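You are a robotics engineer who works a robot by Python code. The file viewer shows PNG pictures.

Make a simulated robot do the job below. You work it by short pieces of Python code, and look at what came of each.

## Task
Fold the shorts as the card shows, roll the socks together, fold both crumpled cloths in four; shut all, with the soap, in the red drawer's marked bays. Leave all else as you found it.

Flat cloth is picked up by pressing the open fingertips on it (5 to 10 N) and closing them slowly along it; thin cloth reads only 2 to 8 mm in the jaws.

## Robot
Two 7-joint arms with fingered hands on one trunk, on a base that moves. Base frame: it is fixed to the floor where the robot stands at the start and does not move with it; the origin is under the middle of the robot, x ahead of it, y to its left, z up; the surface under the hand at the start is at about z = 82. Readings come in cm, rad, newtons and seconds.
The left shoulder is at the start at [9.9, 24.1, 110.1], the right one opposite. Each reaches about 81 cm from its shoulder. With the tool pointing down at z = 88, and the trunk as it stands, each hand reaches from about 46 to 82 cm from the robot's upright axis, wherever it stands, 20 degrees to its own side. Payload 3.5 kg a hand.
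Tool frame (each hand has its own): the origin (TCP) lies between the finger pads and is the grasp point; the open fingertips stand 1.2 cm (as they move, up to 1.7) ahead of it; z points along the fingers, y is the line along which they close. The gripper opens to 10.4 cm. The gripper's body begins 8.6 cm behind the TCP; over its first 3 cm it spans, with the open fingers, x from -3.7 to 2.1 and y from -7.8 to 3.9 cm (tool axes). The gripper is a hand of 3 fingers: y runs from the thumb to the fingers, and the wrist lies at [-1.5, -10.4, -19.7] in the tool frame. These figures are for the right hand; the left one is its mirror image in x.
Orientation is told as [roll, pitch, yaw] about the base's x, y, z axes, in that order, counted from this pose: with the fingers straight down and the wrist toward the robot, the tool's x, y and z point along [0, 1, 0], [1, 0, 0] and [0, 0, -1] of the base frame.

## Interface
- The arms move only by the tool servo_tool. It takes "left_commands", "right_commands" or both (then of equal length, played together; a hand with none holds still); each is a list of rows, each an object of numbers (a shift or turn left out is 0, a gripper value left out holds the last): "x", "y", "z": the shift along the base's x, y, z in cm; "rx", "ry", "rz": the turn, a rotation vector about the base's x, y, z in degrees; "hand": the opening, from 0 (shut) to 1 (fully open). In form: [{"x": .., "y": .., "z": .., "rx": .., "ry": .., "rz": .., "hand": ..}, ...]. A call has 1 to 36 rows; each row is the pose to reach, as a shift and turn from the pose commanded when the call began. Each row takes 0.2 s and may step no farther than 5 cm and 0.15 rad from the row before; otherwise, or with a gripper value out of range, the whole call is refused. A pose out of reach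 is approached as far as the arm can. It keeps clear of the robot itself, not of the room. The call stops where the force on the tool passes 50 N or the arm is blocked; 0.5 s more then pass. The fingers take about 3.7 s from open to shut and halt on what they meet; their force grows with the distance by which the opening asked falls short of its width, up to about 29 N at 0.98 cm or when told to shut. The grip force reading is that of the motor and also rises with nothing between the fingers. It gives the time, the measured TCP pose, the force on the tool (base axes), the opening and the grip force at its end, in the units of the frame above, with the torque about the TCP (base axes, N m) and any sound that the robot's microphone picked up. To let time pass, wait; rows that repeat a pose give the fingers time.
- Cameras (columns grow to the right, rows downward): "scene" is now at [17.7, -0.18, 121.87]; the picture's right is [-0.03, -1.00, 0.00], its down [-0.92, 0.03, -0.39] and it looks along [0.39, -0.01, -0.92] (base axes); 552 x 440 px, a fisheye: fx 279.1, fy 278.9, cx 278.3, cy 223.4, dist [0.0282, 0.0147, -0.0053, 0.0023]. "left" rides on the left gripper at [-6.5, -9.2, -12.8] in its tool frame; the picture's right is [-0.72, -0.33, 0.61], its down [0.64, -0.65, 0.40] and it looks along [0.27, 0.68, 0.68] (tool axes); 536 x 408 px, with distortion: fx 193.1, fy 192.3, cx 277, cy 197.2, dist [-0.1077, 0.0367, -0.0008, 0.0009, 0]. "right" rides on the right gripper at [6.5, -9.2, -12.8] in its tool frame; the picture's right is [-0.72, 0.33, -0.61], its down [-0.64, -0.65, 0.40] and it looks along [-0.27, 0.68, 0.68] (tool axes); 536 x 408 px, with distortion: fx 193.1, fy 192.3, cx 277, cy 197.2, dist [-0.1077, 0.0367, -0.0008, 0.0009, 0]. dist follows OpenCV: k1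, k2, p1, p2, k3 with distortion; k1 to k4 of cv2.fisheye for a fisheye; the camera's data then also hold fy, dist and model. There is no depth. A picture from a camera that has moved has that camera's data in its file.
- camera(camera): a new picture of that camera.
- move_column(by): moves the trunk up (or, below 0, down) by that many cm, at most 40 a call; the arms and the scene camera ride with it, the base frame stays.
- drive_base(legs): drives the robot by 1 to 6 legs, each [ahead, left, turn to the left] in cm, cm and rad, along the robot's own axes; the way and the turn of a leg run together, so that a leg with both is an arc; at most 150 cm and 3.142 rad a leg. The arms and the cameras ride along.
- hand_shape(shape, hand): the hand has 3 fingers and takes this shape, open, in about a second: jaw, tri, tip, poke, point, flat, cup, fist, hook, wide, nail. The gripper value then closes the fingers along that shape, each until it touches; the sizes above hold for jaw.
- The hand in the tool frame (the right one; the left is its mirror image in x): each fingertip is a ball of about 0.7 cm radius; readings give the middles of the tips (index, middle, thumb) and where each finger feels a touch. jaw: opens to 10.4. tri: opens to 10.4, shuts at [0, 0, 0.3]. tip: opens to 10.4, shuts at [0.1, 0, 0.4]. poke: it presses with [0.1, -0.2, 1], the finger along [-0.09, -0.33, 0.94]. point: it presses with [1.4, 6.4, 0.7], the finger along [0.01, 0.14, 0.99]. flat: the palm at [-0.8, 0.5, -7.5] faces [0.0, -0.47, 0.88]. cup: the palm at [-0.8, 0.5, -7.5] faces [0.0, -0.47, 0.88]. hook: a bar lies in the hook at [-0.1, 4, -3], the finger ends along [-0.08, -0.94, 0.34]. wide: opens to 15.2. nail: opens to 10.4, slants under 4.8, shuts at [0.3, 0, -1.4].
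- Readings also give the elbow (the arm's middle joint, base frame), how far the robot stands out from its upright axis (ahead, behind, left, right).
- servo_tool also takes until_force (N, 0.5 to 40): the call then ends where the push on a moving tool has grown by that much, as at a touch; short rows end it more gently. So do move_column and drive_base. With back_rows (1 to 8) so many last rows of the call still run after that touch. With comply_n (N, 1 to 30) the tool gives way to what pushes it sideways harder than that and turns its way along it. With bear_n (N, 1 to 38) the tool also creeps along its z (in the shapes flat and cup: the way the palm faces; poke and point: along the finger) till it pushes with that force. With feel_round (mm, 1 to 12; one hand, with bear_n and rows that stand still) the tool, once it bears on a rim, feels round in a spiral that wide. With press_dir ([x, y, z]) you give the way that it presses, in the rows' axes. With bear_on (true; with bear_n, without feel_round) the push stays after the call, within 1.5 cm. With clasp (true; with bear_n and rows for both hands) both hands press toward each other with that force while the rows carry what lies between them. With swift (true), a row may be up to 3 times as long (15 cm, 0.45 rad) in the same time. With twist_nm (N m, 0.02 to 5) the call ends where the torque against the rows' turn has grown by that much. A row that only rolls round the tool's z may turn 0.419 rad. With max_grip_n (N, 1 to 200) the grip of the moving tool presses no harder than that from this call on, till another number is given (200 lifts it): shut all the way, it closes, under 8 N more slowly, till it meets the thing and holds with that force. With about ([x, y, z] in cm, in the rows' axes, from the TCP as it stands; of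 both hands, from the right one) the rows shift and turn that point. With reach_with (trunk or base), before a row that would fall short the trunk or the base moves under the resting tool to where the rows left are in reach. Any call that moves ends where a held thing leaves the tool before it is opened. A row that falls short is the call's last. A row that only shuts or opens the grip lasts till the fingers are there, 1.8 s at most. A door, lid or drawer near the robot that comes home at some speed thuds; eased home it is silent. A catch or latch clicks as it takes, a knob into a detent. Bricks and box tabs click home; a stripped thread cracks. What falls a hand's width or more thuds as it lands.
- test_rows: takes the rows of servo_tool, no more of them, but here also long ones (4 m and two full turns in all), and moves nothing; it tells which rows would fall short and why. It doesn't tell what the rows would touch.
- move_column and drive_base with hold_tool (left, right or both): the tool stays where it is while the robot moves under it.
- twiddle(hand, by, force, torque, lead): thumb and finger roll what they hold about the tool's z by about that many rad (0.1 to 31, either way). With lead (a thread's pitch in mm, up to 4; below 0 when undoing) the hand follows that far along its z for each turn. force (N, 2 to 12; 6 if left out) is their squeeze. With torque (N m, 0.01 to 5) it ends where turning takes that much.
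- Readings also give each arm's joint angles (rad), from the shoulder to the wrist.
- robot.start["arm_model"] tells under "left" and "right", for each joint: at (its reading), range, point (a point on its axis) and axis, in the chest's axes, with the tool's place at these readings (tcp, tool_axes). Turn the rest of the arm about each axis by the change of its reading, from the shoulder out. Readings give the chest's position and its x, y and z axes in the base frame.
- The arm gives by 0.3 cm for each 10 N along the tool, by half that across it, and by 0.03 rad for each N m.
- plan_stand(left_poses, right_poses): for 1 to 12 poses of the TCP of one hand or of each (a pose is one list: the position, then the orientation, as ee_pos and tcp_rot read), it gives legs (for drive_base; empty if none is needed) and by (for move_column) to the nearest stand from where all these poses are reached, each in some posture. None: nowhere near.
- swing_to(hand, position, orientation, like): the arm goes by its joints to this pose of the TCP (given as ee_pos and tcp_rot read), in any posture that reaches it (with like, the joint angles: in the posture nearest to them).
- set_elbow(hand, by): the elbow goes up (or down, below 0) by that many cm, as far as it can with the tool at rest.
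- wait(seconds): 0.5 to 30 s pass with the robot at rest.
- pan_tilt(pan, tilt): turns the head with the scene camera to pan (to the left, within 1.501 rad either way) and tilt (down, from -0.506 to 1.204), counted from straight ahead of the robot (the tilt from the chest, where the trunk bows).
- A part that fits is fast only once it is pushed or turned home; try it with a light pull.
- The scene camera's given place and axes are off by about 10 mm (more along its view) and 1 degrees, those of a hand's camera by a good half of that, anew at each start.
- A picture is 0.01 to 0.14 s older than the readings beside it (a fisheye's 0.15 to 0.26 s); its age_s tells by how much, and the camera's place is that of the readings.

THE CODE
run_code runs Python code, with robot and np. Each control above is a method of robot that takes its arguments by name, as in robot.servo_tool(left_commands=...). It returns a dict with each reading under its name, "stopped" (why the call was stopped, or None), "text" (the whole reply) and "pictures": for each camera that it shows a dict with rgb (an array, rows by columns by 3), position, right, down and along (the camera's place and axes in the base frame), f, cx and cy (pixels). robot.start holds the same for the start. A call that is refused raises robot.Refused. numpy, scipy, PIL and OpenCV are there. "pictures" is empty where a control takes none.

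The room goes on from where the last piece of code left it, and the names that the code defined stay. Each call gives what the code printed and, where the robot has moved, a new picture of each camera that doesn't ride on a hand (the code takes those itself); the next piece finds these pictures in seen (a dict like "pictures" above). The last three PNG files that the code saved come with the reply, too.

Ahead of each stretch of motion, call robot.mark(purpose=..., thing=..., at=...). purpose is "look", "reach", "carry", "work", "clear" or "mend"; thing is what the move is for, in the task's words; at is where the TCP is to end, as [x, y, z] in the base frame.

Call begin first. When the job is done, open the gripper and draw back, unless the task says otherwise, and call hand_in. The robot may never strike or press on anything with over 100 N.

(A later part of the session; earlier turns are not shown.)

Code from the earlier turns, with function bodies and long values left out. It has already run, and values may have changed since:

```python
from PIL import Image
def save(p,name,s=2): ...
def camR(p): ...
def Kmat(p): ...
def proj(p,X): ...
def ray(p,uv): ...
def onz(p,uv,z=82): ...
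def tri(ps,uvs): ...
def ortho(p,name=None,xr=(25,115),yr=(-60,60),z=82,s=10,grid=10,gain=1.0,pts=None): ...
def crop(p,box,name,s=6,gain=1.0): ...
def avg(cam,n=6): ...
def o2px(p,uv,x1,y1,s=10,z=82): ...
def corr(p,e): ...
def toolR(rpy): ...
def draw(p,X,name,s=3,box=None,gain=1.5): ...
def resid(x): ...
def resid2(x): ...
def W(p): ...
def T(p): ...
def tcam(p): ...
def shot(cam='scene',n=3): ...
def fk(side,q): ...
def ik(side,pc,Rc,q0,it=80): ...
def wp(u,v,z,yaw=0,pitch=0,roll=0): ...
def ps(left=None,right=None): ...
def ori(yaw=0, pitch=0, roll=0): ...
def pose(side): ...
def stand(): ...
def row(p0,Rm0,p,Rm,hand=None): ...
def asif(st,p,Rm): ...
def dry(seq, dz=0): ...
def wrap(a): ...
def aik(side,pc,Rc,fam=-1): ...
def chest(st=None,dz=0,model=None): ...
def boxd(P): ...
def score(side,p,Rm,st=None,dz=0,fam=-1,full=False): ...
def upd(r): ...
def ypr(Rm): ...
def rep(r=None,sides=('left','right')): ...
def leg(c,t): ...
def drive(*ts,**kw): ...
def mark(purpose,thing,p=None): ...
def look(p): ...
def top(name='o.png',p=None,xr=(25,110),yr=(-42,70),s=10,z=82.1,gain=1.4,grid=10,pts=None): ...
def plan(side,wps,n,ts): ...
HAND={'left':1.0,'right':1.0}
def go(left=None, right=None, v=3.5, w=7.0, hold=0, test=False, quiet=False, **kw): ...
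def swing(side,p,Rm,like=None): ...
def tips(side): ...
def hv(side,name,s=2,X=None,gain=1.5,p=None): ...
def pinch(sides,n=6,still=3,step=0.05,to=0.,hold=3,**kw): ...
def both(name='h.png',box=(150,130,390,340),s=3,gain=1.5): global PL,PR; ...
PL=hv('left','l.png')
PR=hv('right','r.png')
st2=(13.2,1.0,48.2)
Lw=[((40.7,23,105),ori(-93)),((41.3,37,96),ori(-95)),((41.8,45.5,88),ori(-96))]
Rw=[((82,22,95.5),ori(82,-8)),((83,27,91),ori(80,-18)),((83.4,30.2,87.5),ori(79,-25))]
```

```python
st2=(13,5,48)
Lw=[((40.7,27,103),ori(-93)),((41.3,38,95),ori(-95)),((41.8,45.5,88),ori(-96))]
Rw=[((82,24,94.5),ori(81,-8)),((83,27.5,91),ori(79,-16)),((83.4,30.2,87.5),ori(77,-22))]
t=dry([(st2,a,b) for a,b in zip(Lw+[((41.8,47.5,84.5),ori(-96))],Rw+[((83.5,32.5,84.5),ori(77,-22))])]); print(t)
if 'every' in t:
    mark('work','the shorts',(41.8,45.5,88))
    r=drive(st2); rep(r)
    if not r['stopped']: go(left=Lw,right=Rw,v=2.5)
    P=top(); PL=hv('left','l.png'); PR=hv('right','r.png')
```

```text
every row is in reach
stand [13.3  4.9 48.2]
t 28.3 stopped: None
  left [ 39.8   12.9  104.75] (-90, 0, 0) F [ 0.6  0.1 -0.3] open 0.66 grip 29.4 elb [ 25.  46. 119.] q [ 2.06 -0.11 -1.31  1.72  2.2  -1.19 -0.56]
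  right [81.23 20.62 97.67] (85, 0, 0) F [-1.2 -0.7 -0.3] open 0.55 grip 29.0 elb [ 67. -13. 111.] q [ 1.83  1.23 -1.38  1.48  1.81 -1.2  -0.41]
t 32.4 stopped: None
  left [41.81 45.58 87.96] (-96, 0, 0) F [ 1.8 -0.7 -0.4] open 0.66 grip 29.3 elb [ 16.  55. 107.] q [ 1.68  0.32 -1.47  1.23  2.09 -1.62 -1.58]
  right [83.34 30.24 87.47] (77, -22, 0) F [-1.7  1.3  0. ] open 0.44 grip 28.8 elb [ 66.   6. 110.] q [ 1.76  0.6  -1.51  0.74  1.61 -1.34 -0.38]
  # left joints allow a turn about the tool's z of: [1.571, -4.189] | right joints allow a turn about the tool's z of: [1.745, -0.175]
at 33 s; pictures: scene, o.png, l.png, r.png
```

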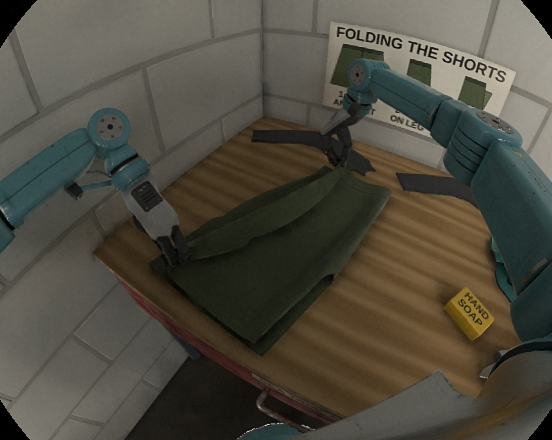

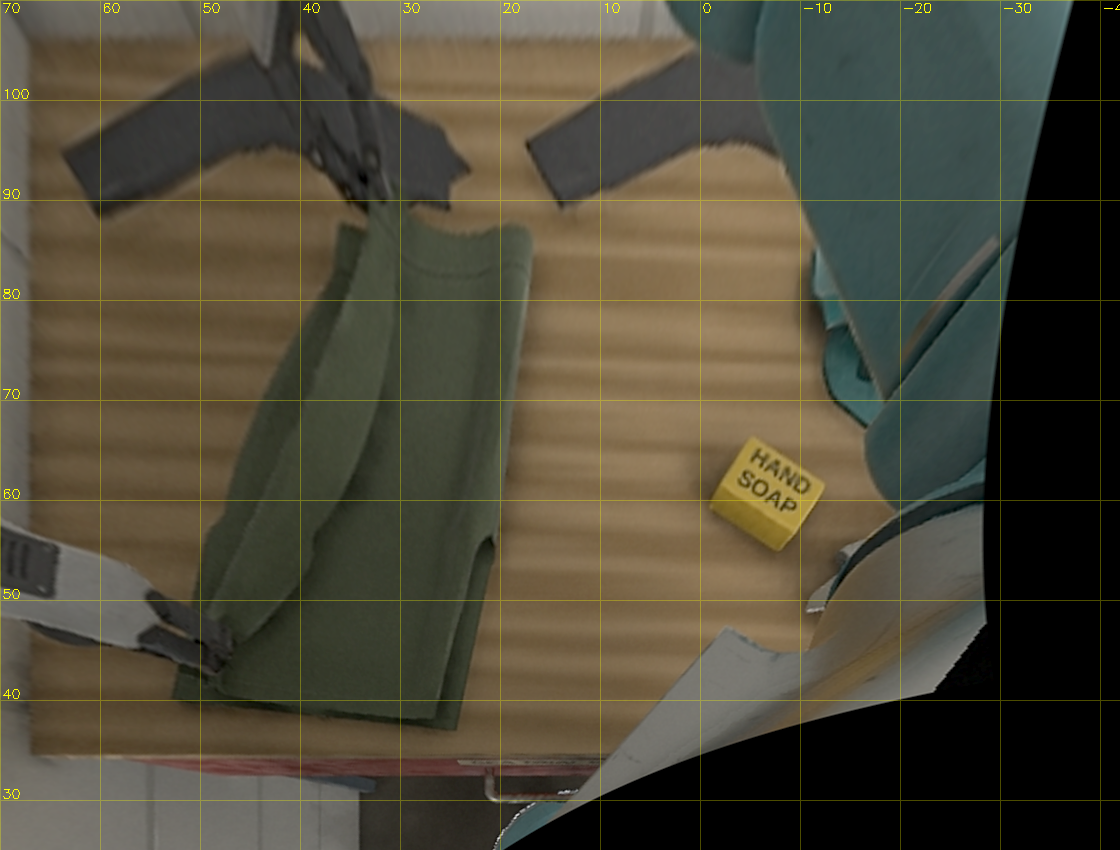

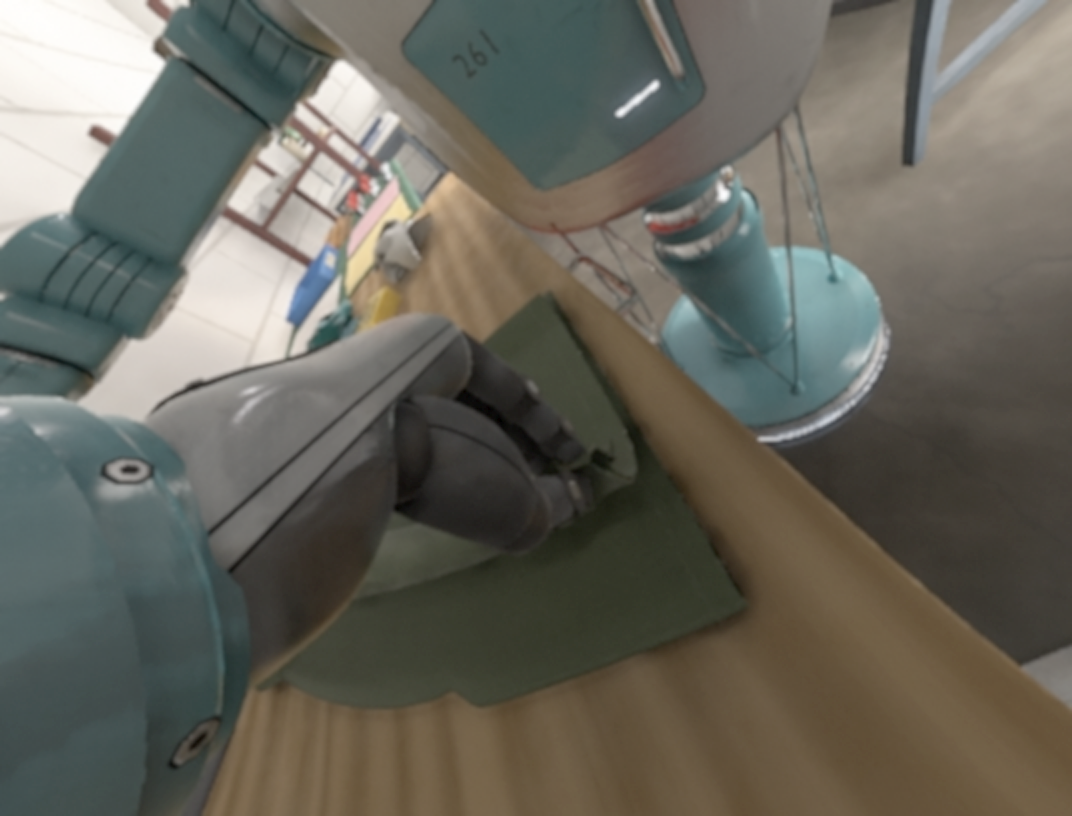

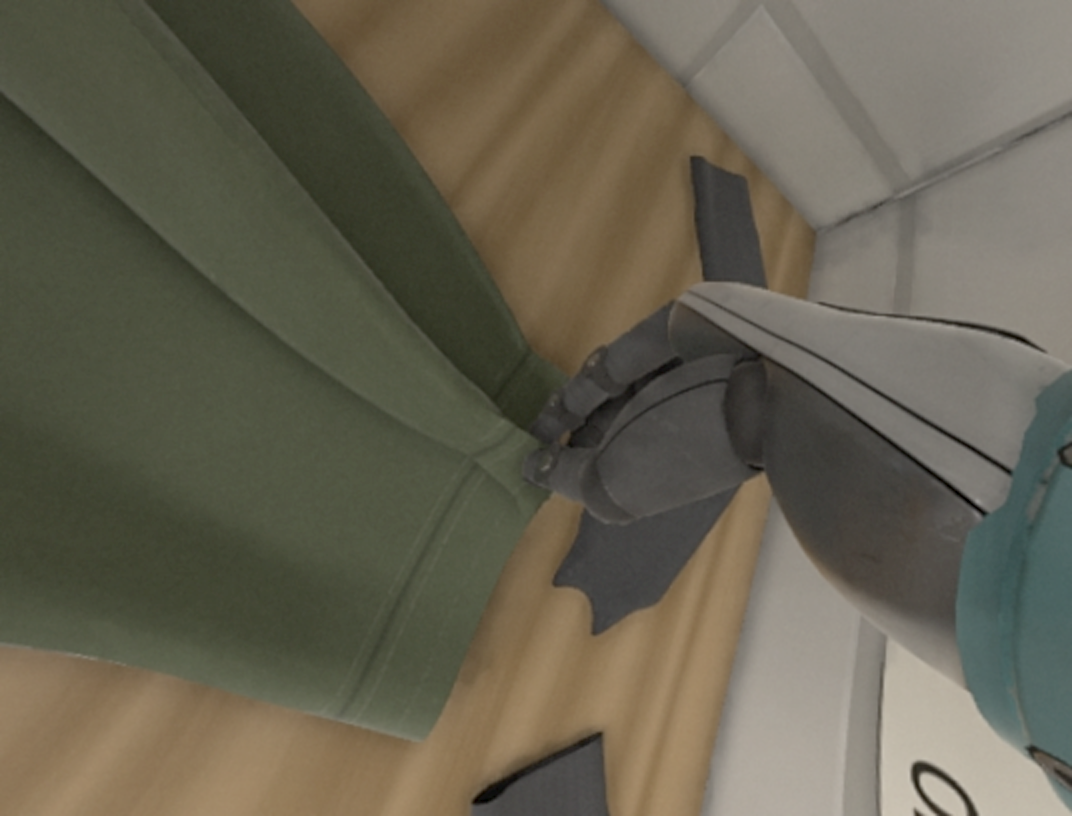

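```python
def grip(sides,to,step=0.08,hold=1,**kw):
    m=int(np.ceil(max(abs(HAND[s]-to) for s in sides)/step)); args={}
    for s in sides:
        h=HAND[s]; args[s+'_commands']=[{'hand':float(h+(to-h)*(i+1)/m)} for i in range(m)]+[{'hand':to}]*hold; HAND[s]=to
    r=upd(robot.servo_tool(**args,**kw)); return r
mark('work','the shorts',(41.3,46,85.3))
go(left=[((41.3,46.0,85.5),)],right=[((83.2,30.7,85.3),)],v=1.5,quiet=True)
mark('clear','the shorts',(42,44,96))
grip(('left','right'),0.55,step=0.14)
go(left=[((41.5,45.5,90),ori(-94),0.6),((44,42,97),ori(-70),0.6)],right=[((83,30,90),ori(75,-15),0.6),((80,24,97),ori(60,0),0.6)])
P=top()
```

```text
t 38.1 stopped: None
  left [44.   41.97 96.93] (-70, 0, 0) F [0.4 0.5 0.1] open 6.25 grip 0.0 elb [ 15.  56. 112.] q [ 1.82  0.39 -1.4   1.46  2.12 -1.39 -0.99]
  right [80.01 24.05 97.03] (60, 0, 0) F [ 0.3  0.1 -0.3] open 6.2 grip 0.0 elb [ 67. -12. 112.] q [ 1.88  1.2  -1.46  1.69  1.43 -1.14  0.32]
  # left joints allow a turn about the tool's z of: [1.92, -4.189] | right joints allow a turn about the tool's z of: [2.618, -1.571]
at 38 s; pictures: scene, o.png
```

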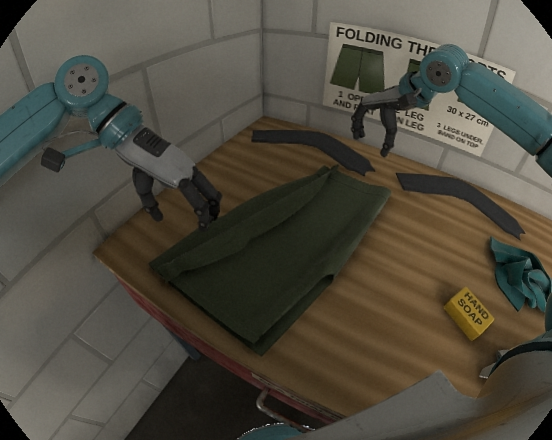

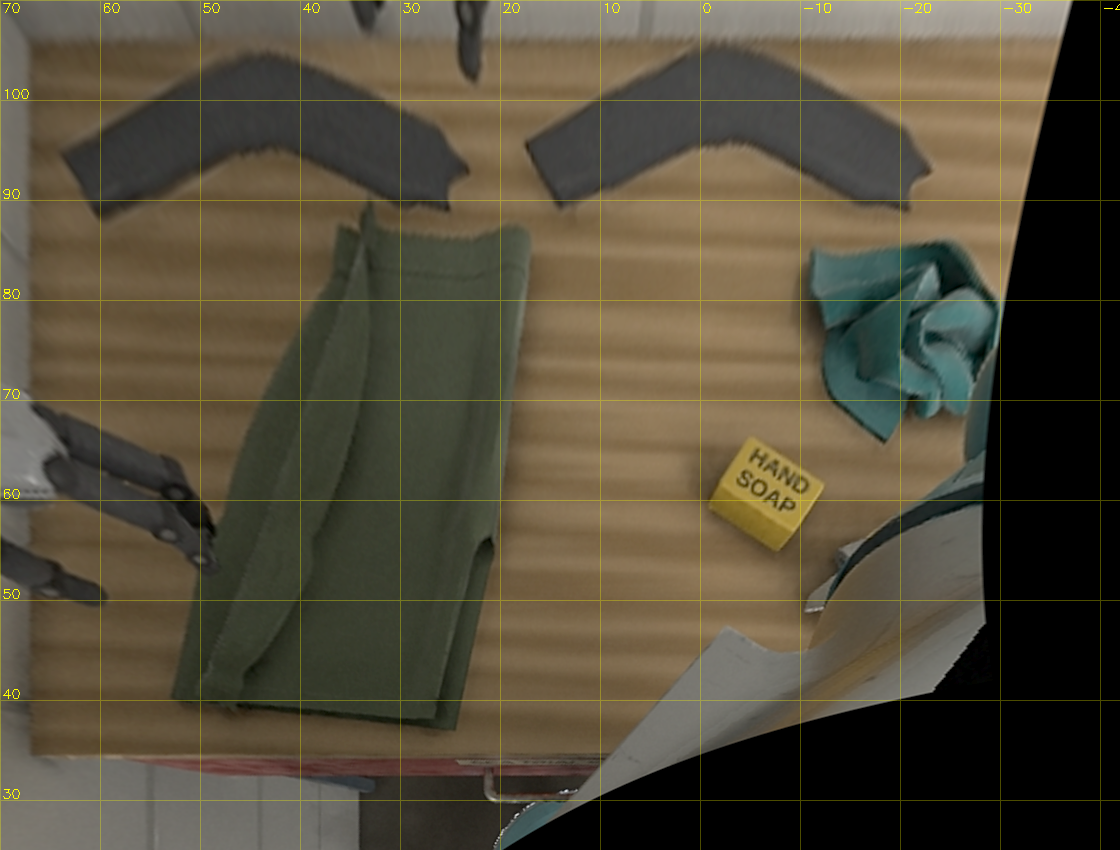

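```python
PL=hv('left','l.png',gain=2); PR=hv('right','r.png',gain=2); crop(P,(140,150,400,360),'c1.png',5,gain=2)
```

```text
at 38 s; pictures: l.png, r.png, c1.png
```

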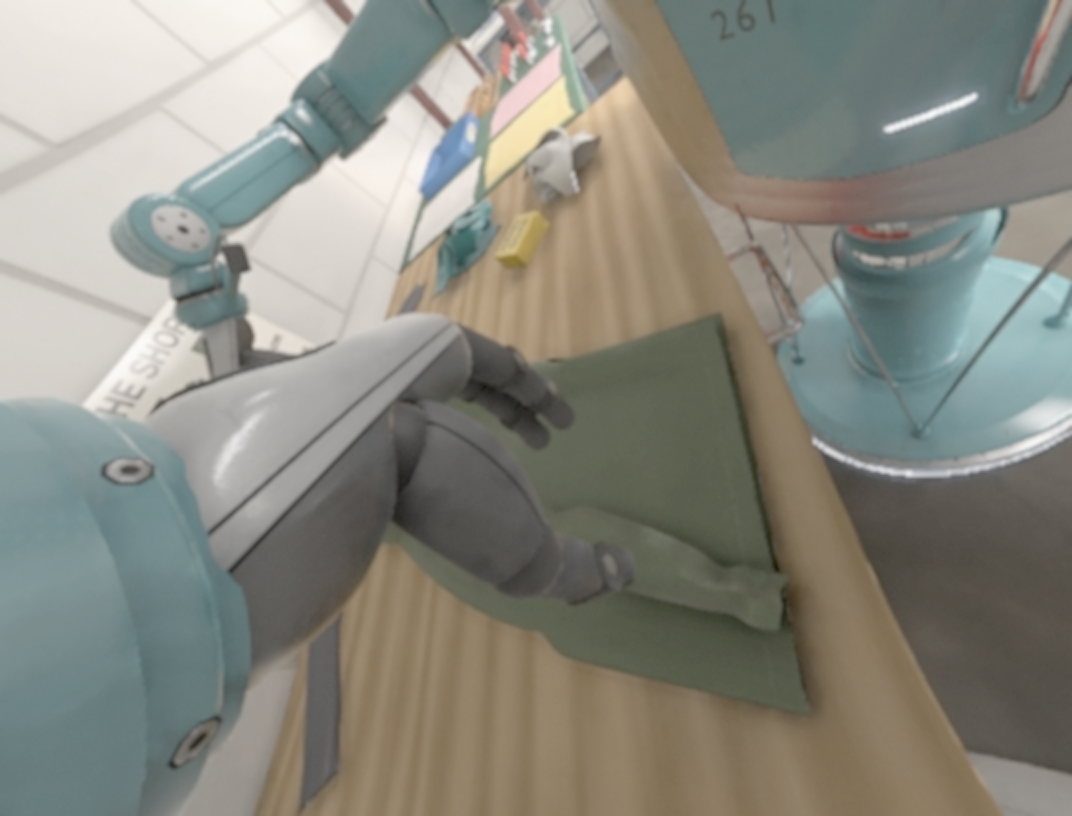

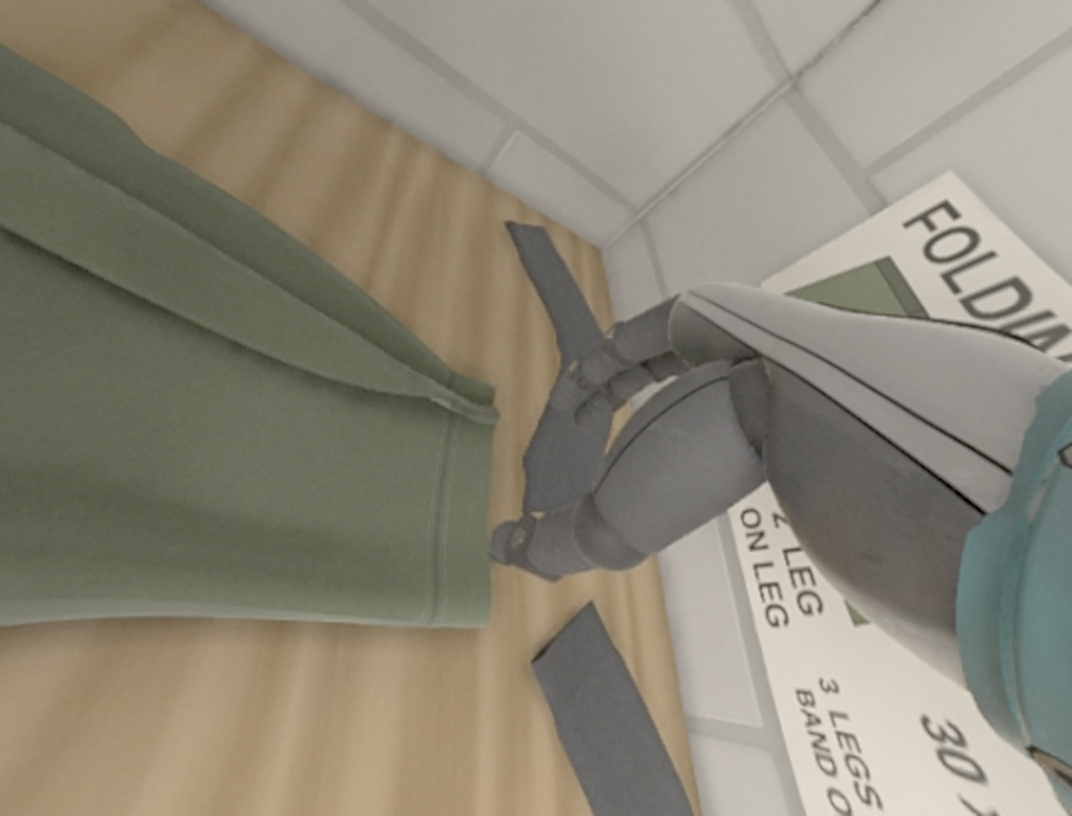

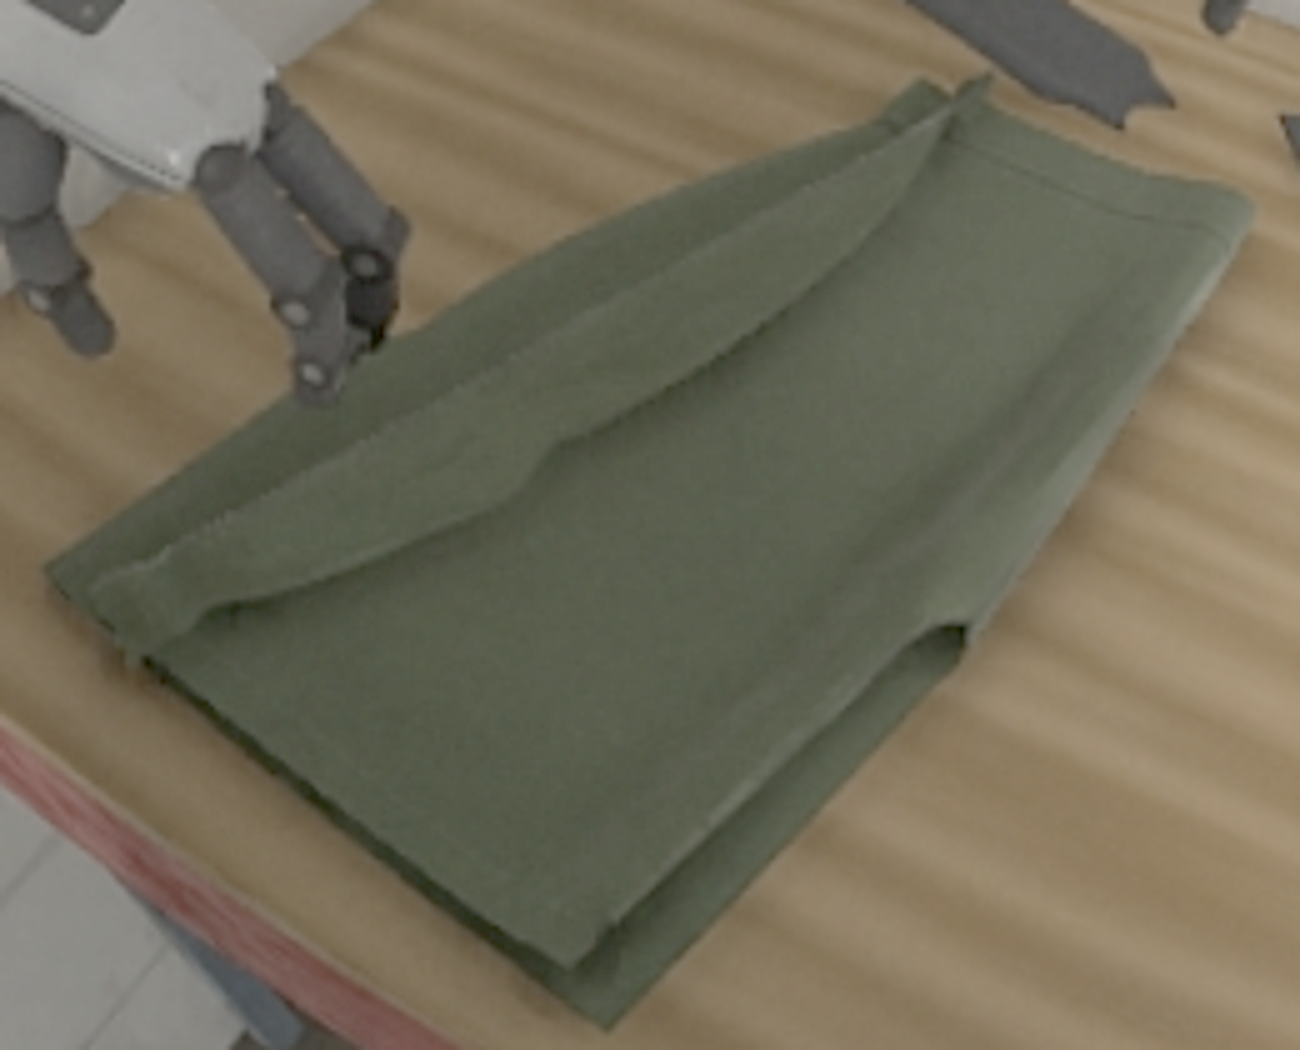

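```python
sc=lambda x,y:(x/5+140-.5,y/5+150-.5); h2=lambda x,y:(x/2-.5,y/2-.5)
for n,a,b,pb in [('top inner hem',sc(568,968),h2(717,315),PL),('bottom outer hem',sc(45,572),h2(810,711),PL),('flap hem corner',sc(133,668),h2(785,575),PL),('band tip',sc(990,73),h2(497,418),PR),('band fold',sc(1250,200),h2(488,622),PR),('seam on top',sc(1100,185),h2(440,530),PR),('bottom notch',sc(425,330),h2(142,143),PR)]:
    X,e=tri([P,pb],[a,b]); print(n,X.round(2),np.round(e,2))
# flap edge height: compare the edge from scene and right cameras on several planes
es=np.array([sc(*q) for q in [(210,612),(350,565),(500,503),(555,447),(700,368),(800,300),(880,215)]]); er=np.array([h2(*q) for q in [(0,230),(100,282),(200,325),(290,367),(350,390)]])
for z in (83,84,85,86):
    a=onz(P,es,z); b=onz(PR,er,z); print(z,b[:,0].round(0),(np.interp(b[:,0],a[:,0],a[:,1])-b[:,1]).round(2))
print(onz(P,es,84.3).round(1))
```

```text
top inner hem [37.55 26.14 84.23] [0.04 0.04]
bottom outer hem [39.99 52.08 82.78] [0.1 0.1]
flap hem corner [38.88 45.59 83.22] [0.24 0.24]
band tip [84.4  31.44 85.85] [0.15 0.15]
band fold [84.43 17.29 83.99] [0.08 0.08]
seam on top [80.78 23.66 84.31] [0.61 0.61]
bottom notch [58.59 47.37 82.26] [0.12 0.12]
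83 [58. 61. 65. 70. 74.] [0.41 0.48 0.06 0.42 0.72]
84 [58. 61. 65. 70. 74.] [ 0.07  0.13 -0.13  0.44  0.78]
85 [58. 61. 66. 70. 74.] [-0.28 -0.08 -0.32  0.46  0.88]
86 [59. 62. 66. 70. 74.] [-0.62 -0.28 -0.31  0.48  0.98]
[[41.7 44.  84.3]
 [46.  40.9 84.3]
 [51.2 37.8 84.3]
 [54.5 37.6 84.3]
 [60.9 34.8 84.3]
 [66.4 33.1 84.3]
 [73.2 32.5 84.3]]
at 38 s; pictures: none, as the robot has not moved
```

```python
Rs=ori(-20,0,25)
Lw=[((50,36,92),ori(-35,0,12),0.9),((54.2,33.8,86.3),Rs,0.9)]
print(go(left=Lw+[((54.3,34.5,84.8),),((52.5,54,84.5),)],test=True))
mark('mend','the shorts',(52.5,54,84.5))
go(left=Lw,hold=1); print(tips('left').round(2))
```

```text
15 rows: every row is in reach
True
t 40.5 stopped: None
  left [54.25 33.84 86.34] (-20, 0, 25) F [ 0.2  0.7 -1.1] open 9.44 grip 0.0 elb [ 23.  50. 112.] q [ 1.87  0.05 -1.81  1.8   0.82 -1.04  0.7 ]
  # left joints allow a turn about the tool's z of: [1.745, -1.571]
[[59.18 31.66 85.72]
 [59.79 32.98 86.44]
 [49.11 35.86 86.1 ]]
at 41 s; pictures: scene
```

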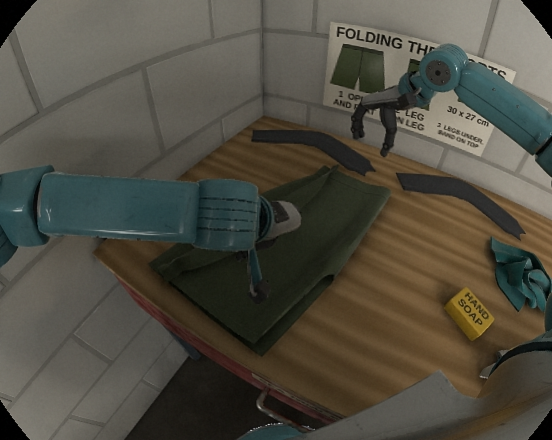

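```python
go(left=[((54.2,34.6,84.45),),((53.5,43,84.45),),((52.5,53.5,84.3),),((49,54,89),ori(-25,0,15)),((40,48,97),ori(-30,0,0),0.6)],v=2.0)
P=top()
```

```text
t 45.2 stopped: None
  left [39.98 48.   96.97] (-30, 0, 0) F [ 1.3  0.2 -0.4] open 6.29 grip 0.0 elb [  4.  58. 117.] q [ 2.1   0.73 -1.75  1.82  2.02 -0.93 -0.38]
  # left joints allow a turn about the tool's z of: [2.618, -3.665]
at 45 s; pictures: scene, o.png
```

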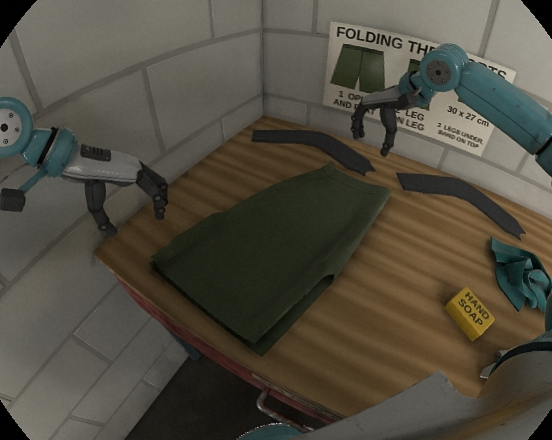

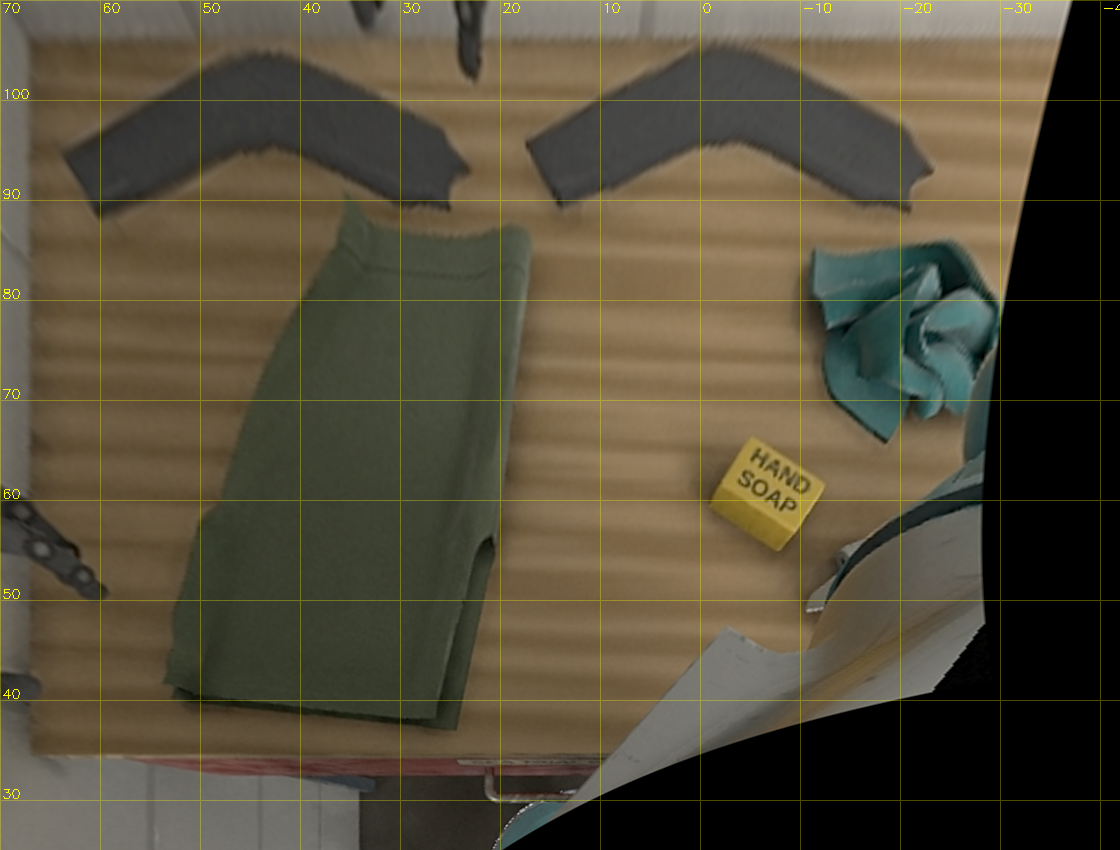

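```python
path=[(83.2,28,83.3),(80,28.3,97),(62,30.2,106),(46,31.9,98),(36,33,86),(30,33.6,85)]
for st_ in [tuple(stand()),(13,10,48),(13,5,60),(13,10,60),(13,5,75),(13,10,75),(13,0,75),(13,8,90)]:
    for y,pt in ((174,-8),(-6,8)):
        print(np.round(st_),y,[round(float(score('right',p,ori(y,pt if i==0 else 0),st_)),2) for i,p in enumerate(path)])
PR=shot('right'); ortho(PR,'o.png',xr=(70,108),yr=(5,45),s=25,z=83,gain=1.8,grid=2)
```

```text
[13.  5. 48.] 174 [-9.0, -9.0, 0.28, 0.63, 0.61, 0.6]
[13.  5. 48.] -6 [0.59, 0.48, 0.33, 0.27, 0.05, -0.05]
[13 10 48] 174 [-9.0, -9.0, 0.28, 0.56, 0.41, 0.39]
[13 10 48] -6 [0.56, 0.47, 0.28, 0.07, -0.06, -0.16]
[13  5 60] 174 [-9.0, -9.0, 0.29, 0.52, 0.38, 0.37]
[13  5 60] -6 [0.55, 0.37, 0.18, 0.27, 0.02, -0.01]
[13 10 60] 174 [0.04, 0.06, 0.3, 0.35, 0.19, 0.18]
[13 10 60] -6 [0.53, 0.34, 0.12, 0.11, 0.1, -0.04]
[13  5 75] 174 [0.11, 0.1, 0.15, 0.29, 0.12, 0.11]
[13  5 75] -6 [0.47, 0.38, 0.06, 0.04, 0.16, 0.21]
[13 10 75] 174 [0.27, 0.11, 0.05, 0.14, -9.0, -9.0]
[13 10 75] -6 [0.45, 0.42, 0.1, -9.0, 0.01, 0.01]
[13  0 75] 174 [-9.0, -9.0, 0.25, 0.46, 0.31, 0.3]
[13  0 75] -6 [0.5, 0.38, 0.04, 0.22, 0.04, 0.05]
[13  8 90] 174 [0.18, 0.06, 0.08, 0.08, -9.0, -9.0]
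[13  8 90] -6 [0.49, 0.45, 0.04, -9.0, -9.0, 0.02]
at 45 s; pictures: o.png
```

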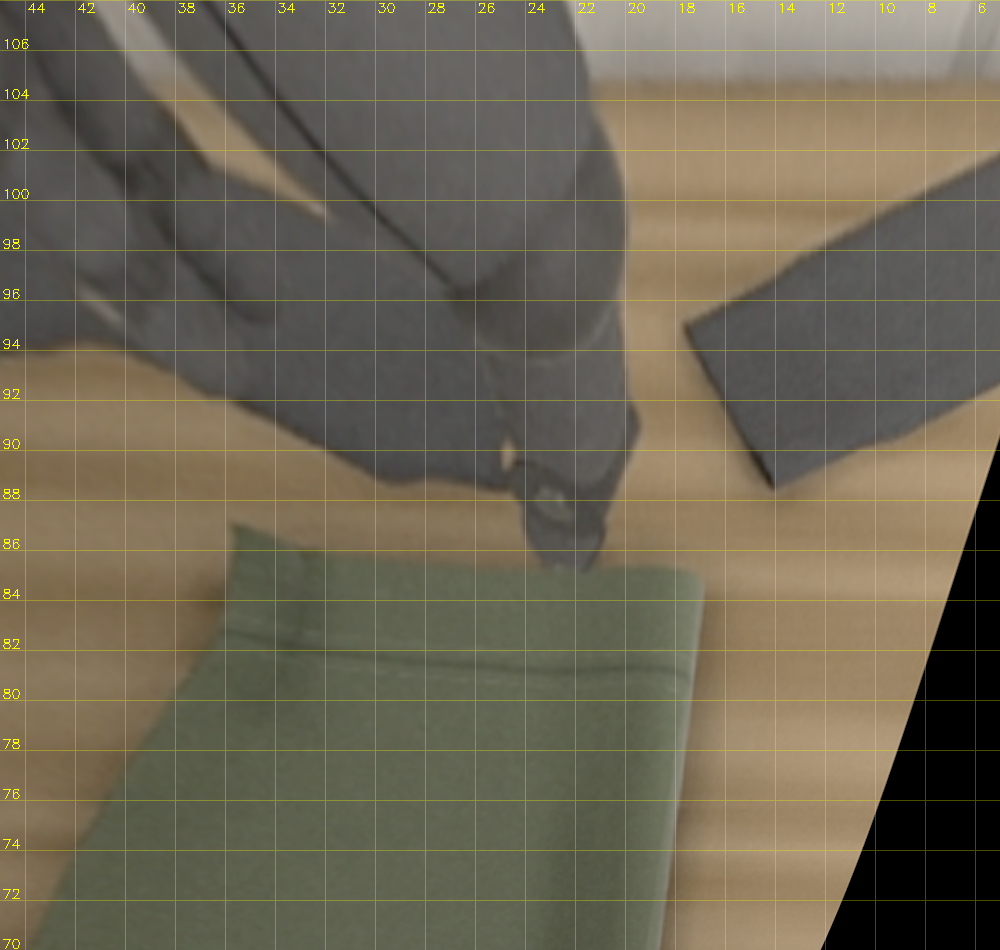

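```python
Ra=ori(-6,-6); Rb=ori(-6,0)
path=[((83,28,88),Ra),((83,28,83.5),Ra),((77,28.6,94),Rb),((66,29.8,102),Rb),((52,31.3,101),Rb),((43,32.2,93),Rb),((38.6,32.7,86.5),Rb),((38.6,32.7,92),Rb)]
for lp in [((14,49,96),ori(40)),((16,50,92),ori(30)),((12,46,90),ori(40))]:
    print(score('left',*lp,full=True))
    print(dry([(None,lp,w) for w in path]))
```

```text
(-9, None, None)
left hand would fall short: row 1, 2, 3, 4, 5, 6, 7, 8 (row 1: joint 4 at its end (1 is at the shoulder); short by 10.2 cm and 0.471 rad; the last pose is in reach with the trunk moved by 20.0 cm; with reach_with the robot looks for a place from which the rows are in reach)
(-9, None, None)
left hand would fall short: row 1, 2, 3, 4, 5, 6, 7, 8 (row 1: joint 4 at its end (1 is at the shoulder); short by 7.7 cm and 0.332 rad; the last pose is in reach with the trunk moved by 15.0 cm; with reach_with the robot looks for a place from which the rows are in reach)
(-9, None, None)
left hand would fall short: row 1, 2, 3, 4, 5, 6, 7, 8 (row 1: joint 4 at its end (1 is at the shoulder); short by 14.2 cm and 0.593 rad; the last pose is in reach with the trunk moved by 20.0 cm; with reach_with the robot looks for a place from which the rows are in reach)
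at 45 s; pictures: scene
```

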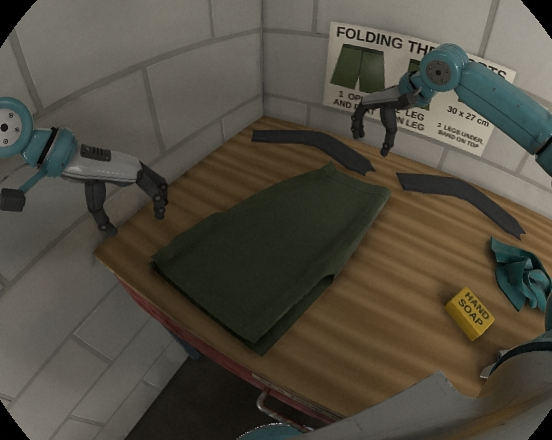

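```python
print(dry([(None,None,w) for w in path]))
for lp in [((36,54,100),ori(-10)),((26,54,94),ori(20)),((22,54,80),ori(30))]:
    print(score('left',*lp,full=True))
    print(dry([(None,lp,w) for w in path]))
```

```text
every row is in reach
(np.float64(0.30564400255563035), array([ 2.55857424,  0.80445124, -2.25356186,  1.88194376,  2.1855071 ,
       -0.72338229, -0.24932546]), array([ -1.51760356,  54.91533996, 124.39153698]))
every row is in reach
(np.float64(0.15170897106370873), array([ 0.82414063,  0.77161936, -0.18986451,  2.36156103,  1.08713853,
       -1.81413554,  0.38307662]), array([-3.70576277, 53.16669438, 93.56575569]))
every row is in reach
(np.float64(0.10233942634693394), array([ 0.26806832, -0.00946929,  0.29418576,  2.41093057,  0.35175683,
       -1.88279876, -0.41014199]), array([ 4.15935475, 31.82048116, 80.1016549 ]))
every row is in reach
at 45 s; pictures: scene
```

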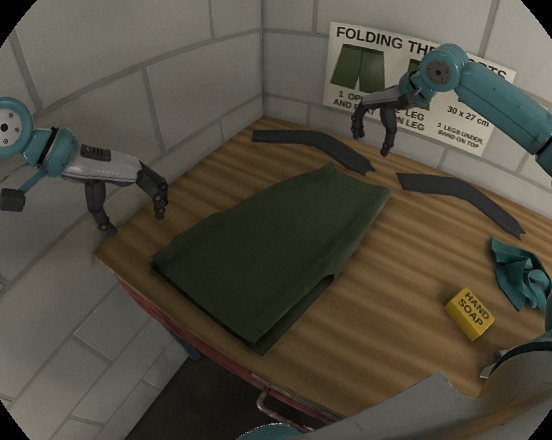

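```python
Ra=ori(-6,-4)
mark('reach','the shorts',(83.1,28,83.6))
go(right=[((82.5,27.5,90),ori(5,-3),0.47),((83.1,28,86),Ra,0.47),((83.1,28,84.0),Ra,0.47)],v=3,w=8)
print(tips('right').round(2))
pinch(('right',),still=4,max_grip_n=12)
both()
```

```text
t 48.0 stopped: None
  right [83.08 27.95 83.98] (-6, -4, 0) F [-0.6 -0.   0.2] open 4.91 grip 0.1 elb [ 68.   0. 108.] q [ 1.7   0.8  -1.62  1.4   0.94 -1.45  1.62]
  # right joints allow a turn about the tool's z of: [1.047, -2.094]
[[86.16 28.28 83.32]
 [86.1  26.58 83.45]
 [79.92 28.27 83.86]]
t 51.9 stopped: None
  right [82.92 28.07 83.35] (-6, -4, 0) F [-3.   0.4  6.2] open 1.61 grip 12.1 elb [ 68.   0. 108.] q [ 1.68  0.8  -1.62  1.4   0.94 -1.44  1.63]
  # left_mean force: [0.47, -0.08, 0.38] | right_mean force: [-1.82, 0.42, 5.08] | right joints allow a turn about the tool's z of: [1.047, -2.094]
at 52 s; pictures: scene, h.png
```

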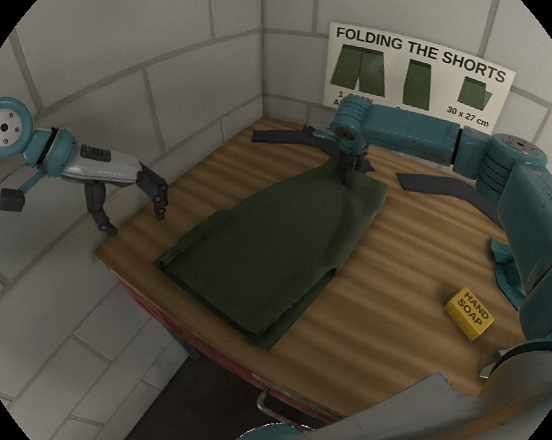

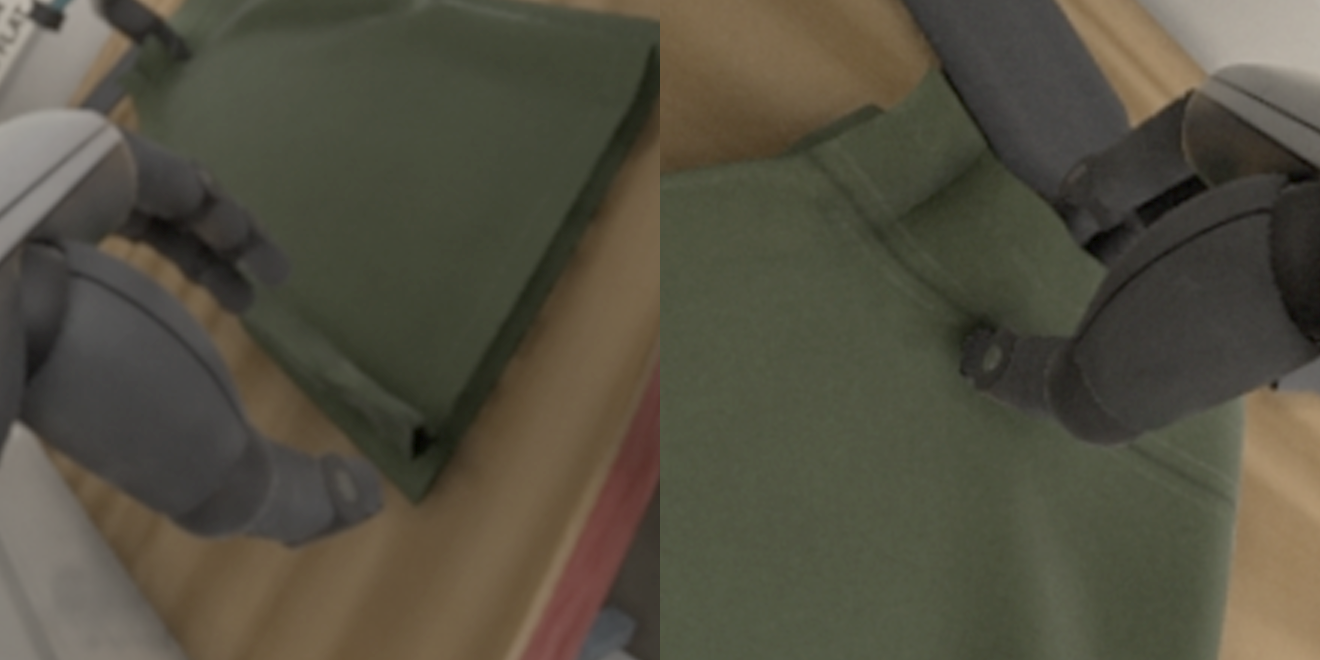

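```python
P0=top('o0.png',xr=(25,100),yr=(0,70),s=12,grid=5,gain=1.7,z=82.6)
mark('work','the shorts',(64,30,103))
go(right=[((81.5,28.2,88),),((75,28.8,97),Rb),((64,30,103),Rb)],v=2.2)
P=top(xr=(25,100),yr=(0,70),s=12,grid=5,gain=1.7,z=82.6); PL=hv('left','l.png',gain=1.8)
```

```text
t 55.0 stopped: None
  right [ 64.08  29.92 102.69] (-6, 0, 0) F [-0.1  0.8 -0.6] open 1.12 grip 11.9 elb [ 64.   4. 123.] q [ 2.3   0.61 -1.79  1.88  1.44 -1.87  2.09]
  # right joints allow a turn about the tool's z of: [1.571, -4.363]
at 55 s; pictures: scene, o0.png, o.png, l.png
```

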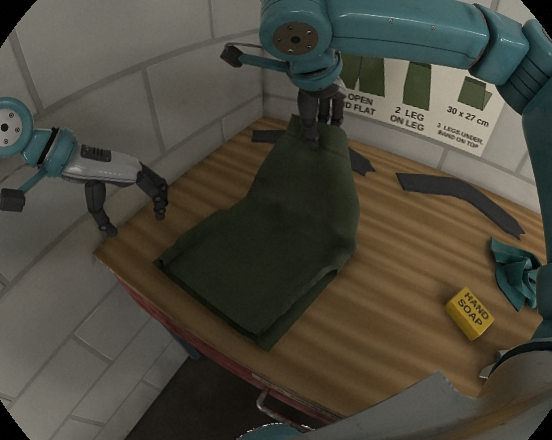

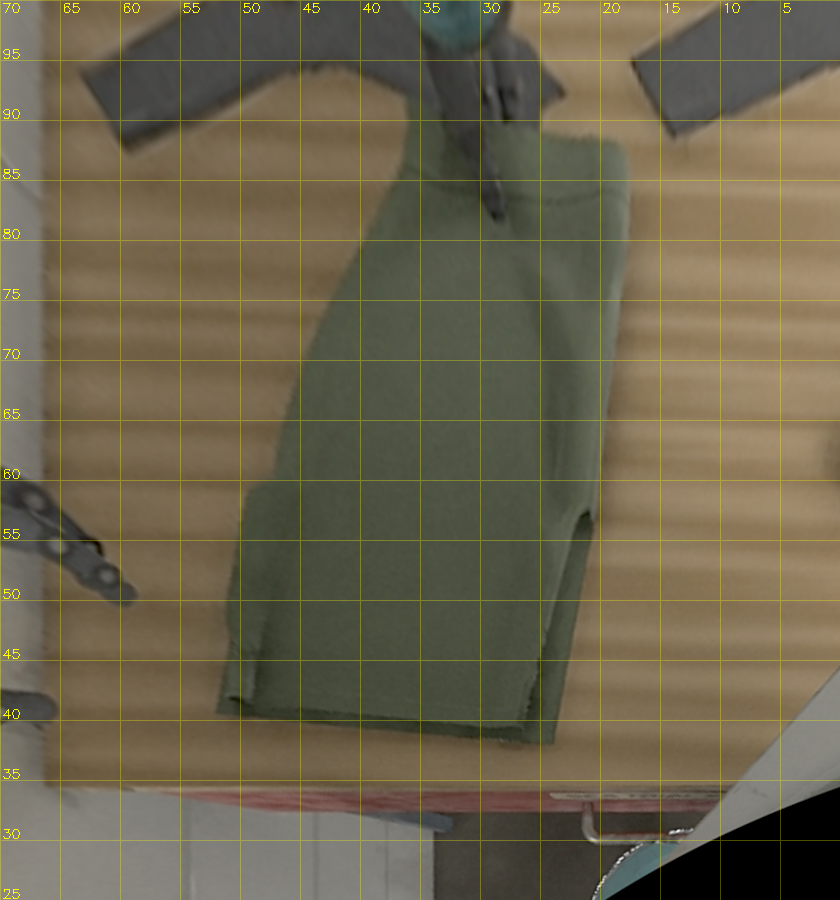

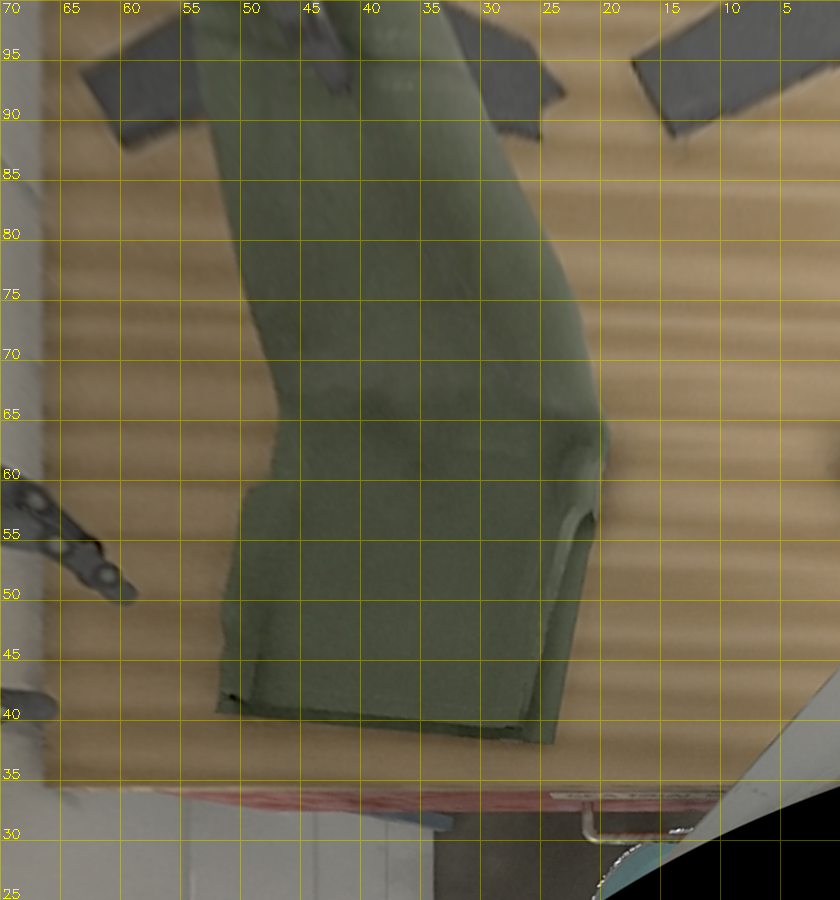

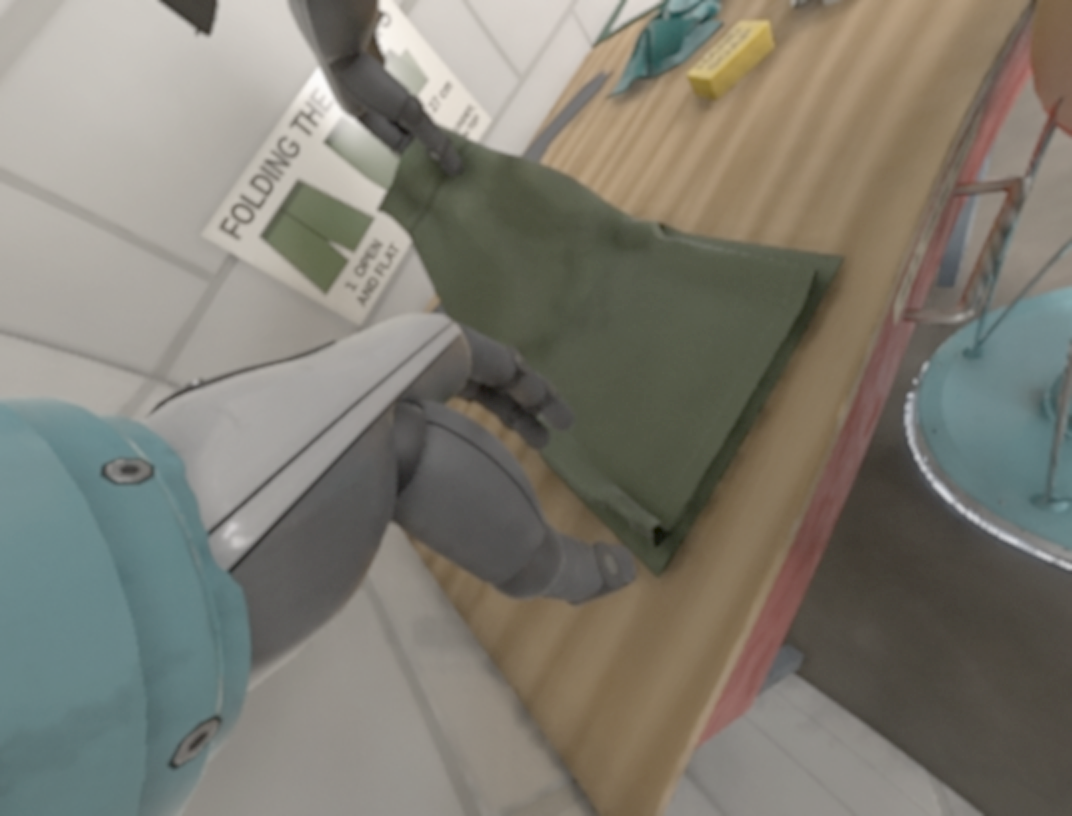

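```python
w1=[((52,31.3,101),Rb),((43.5,32.2,93),Rb),((38.8,32.7,86.6),Rb)]
w2=[((37.8,32.8,88),Rb,1.0),((38,32,93),Rb,1.0),((52,22,100),ori(20),0.8)]
if go(right=w1+w2,test=True):
    mark('work','the shorts',(38.8,32.7,86.6))
    go(right=w1,v=2.2)
    P1=top('o0.png',xr=(25,100),yr=(0,70),s=12,grid=5,gain=1.7,z=83); PL=hv('left','l.png',gain=1.8)
```

```text
17 rows: every row is in reach
t 58.8 stopped: None
  right [38.83 32.71 86.58] (-6, 0, 0) F [ 1.6 -0.6  0.2] open 1.12 grip 12.2 elb [ 53.  22. 115.] q [ 1.97 -0.1  -1.82  1.95  1.53 -1.89  2.96]
  # right joints allow a turn about the tool's z of: [0.0, -2.269]
at 59 s; pictures: scene, o0.png, l.png
```

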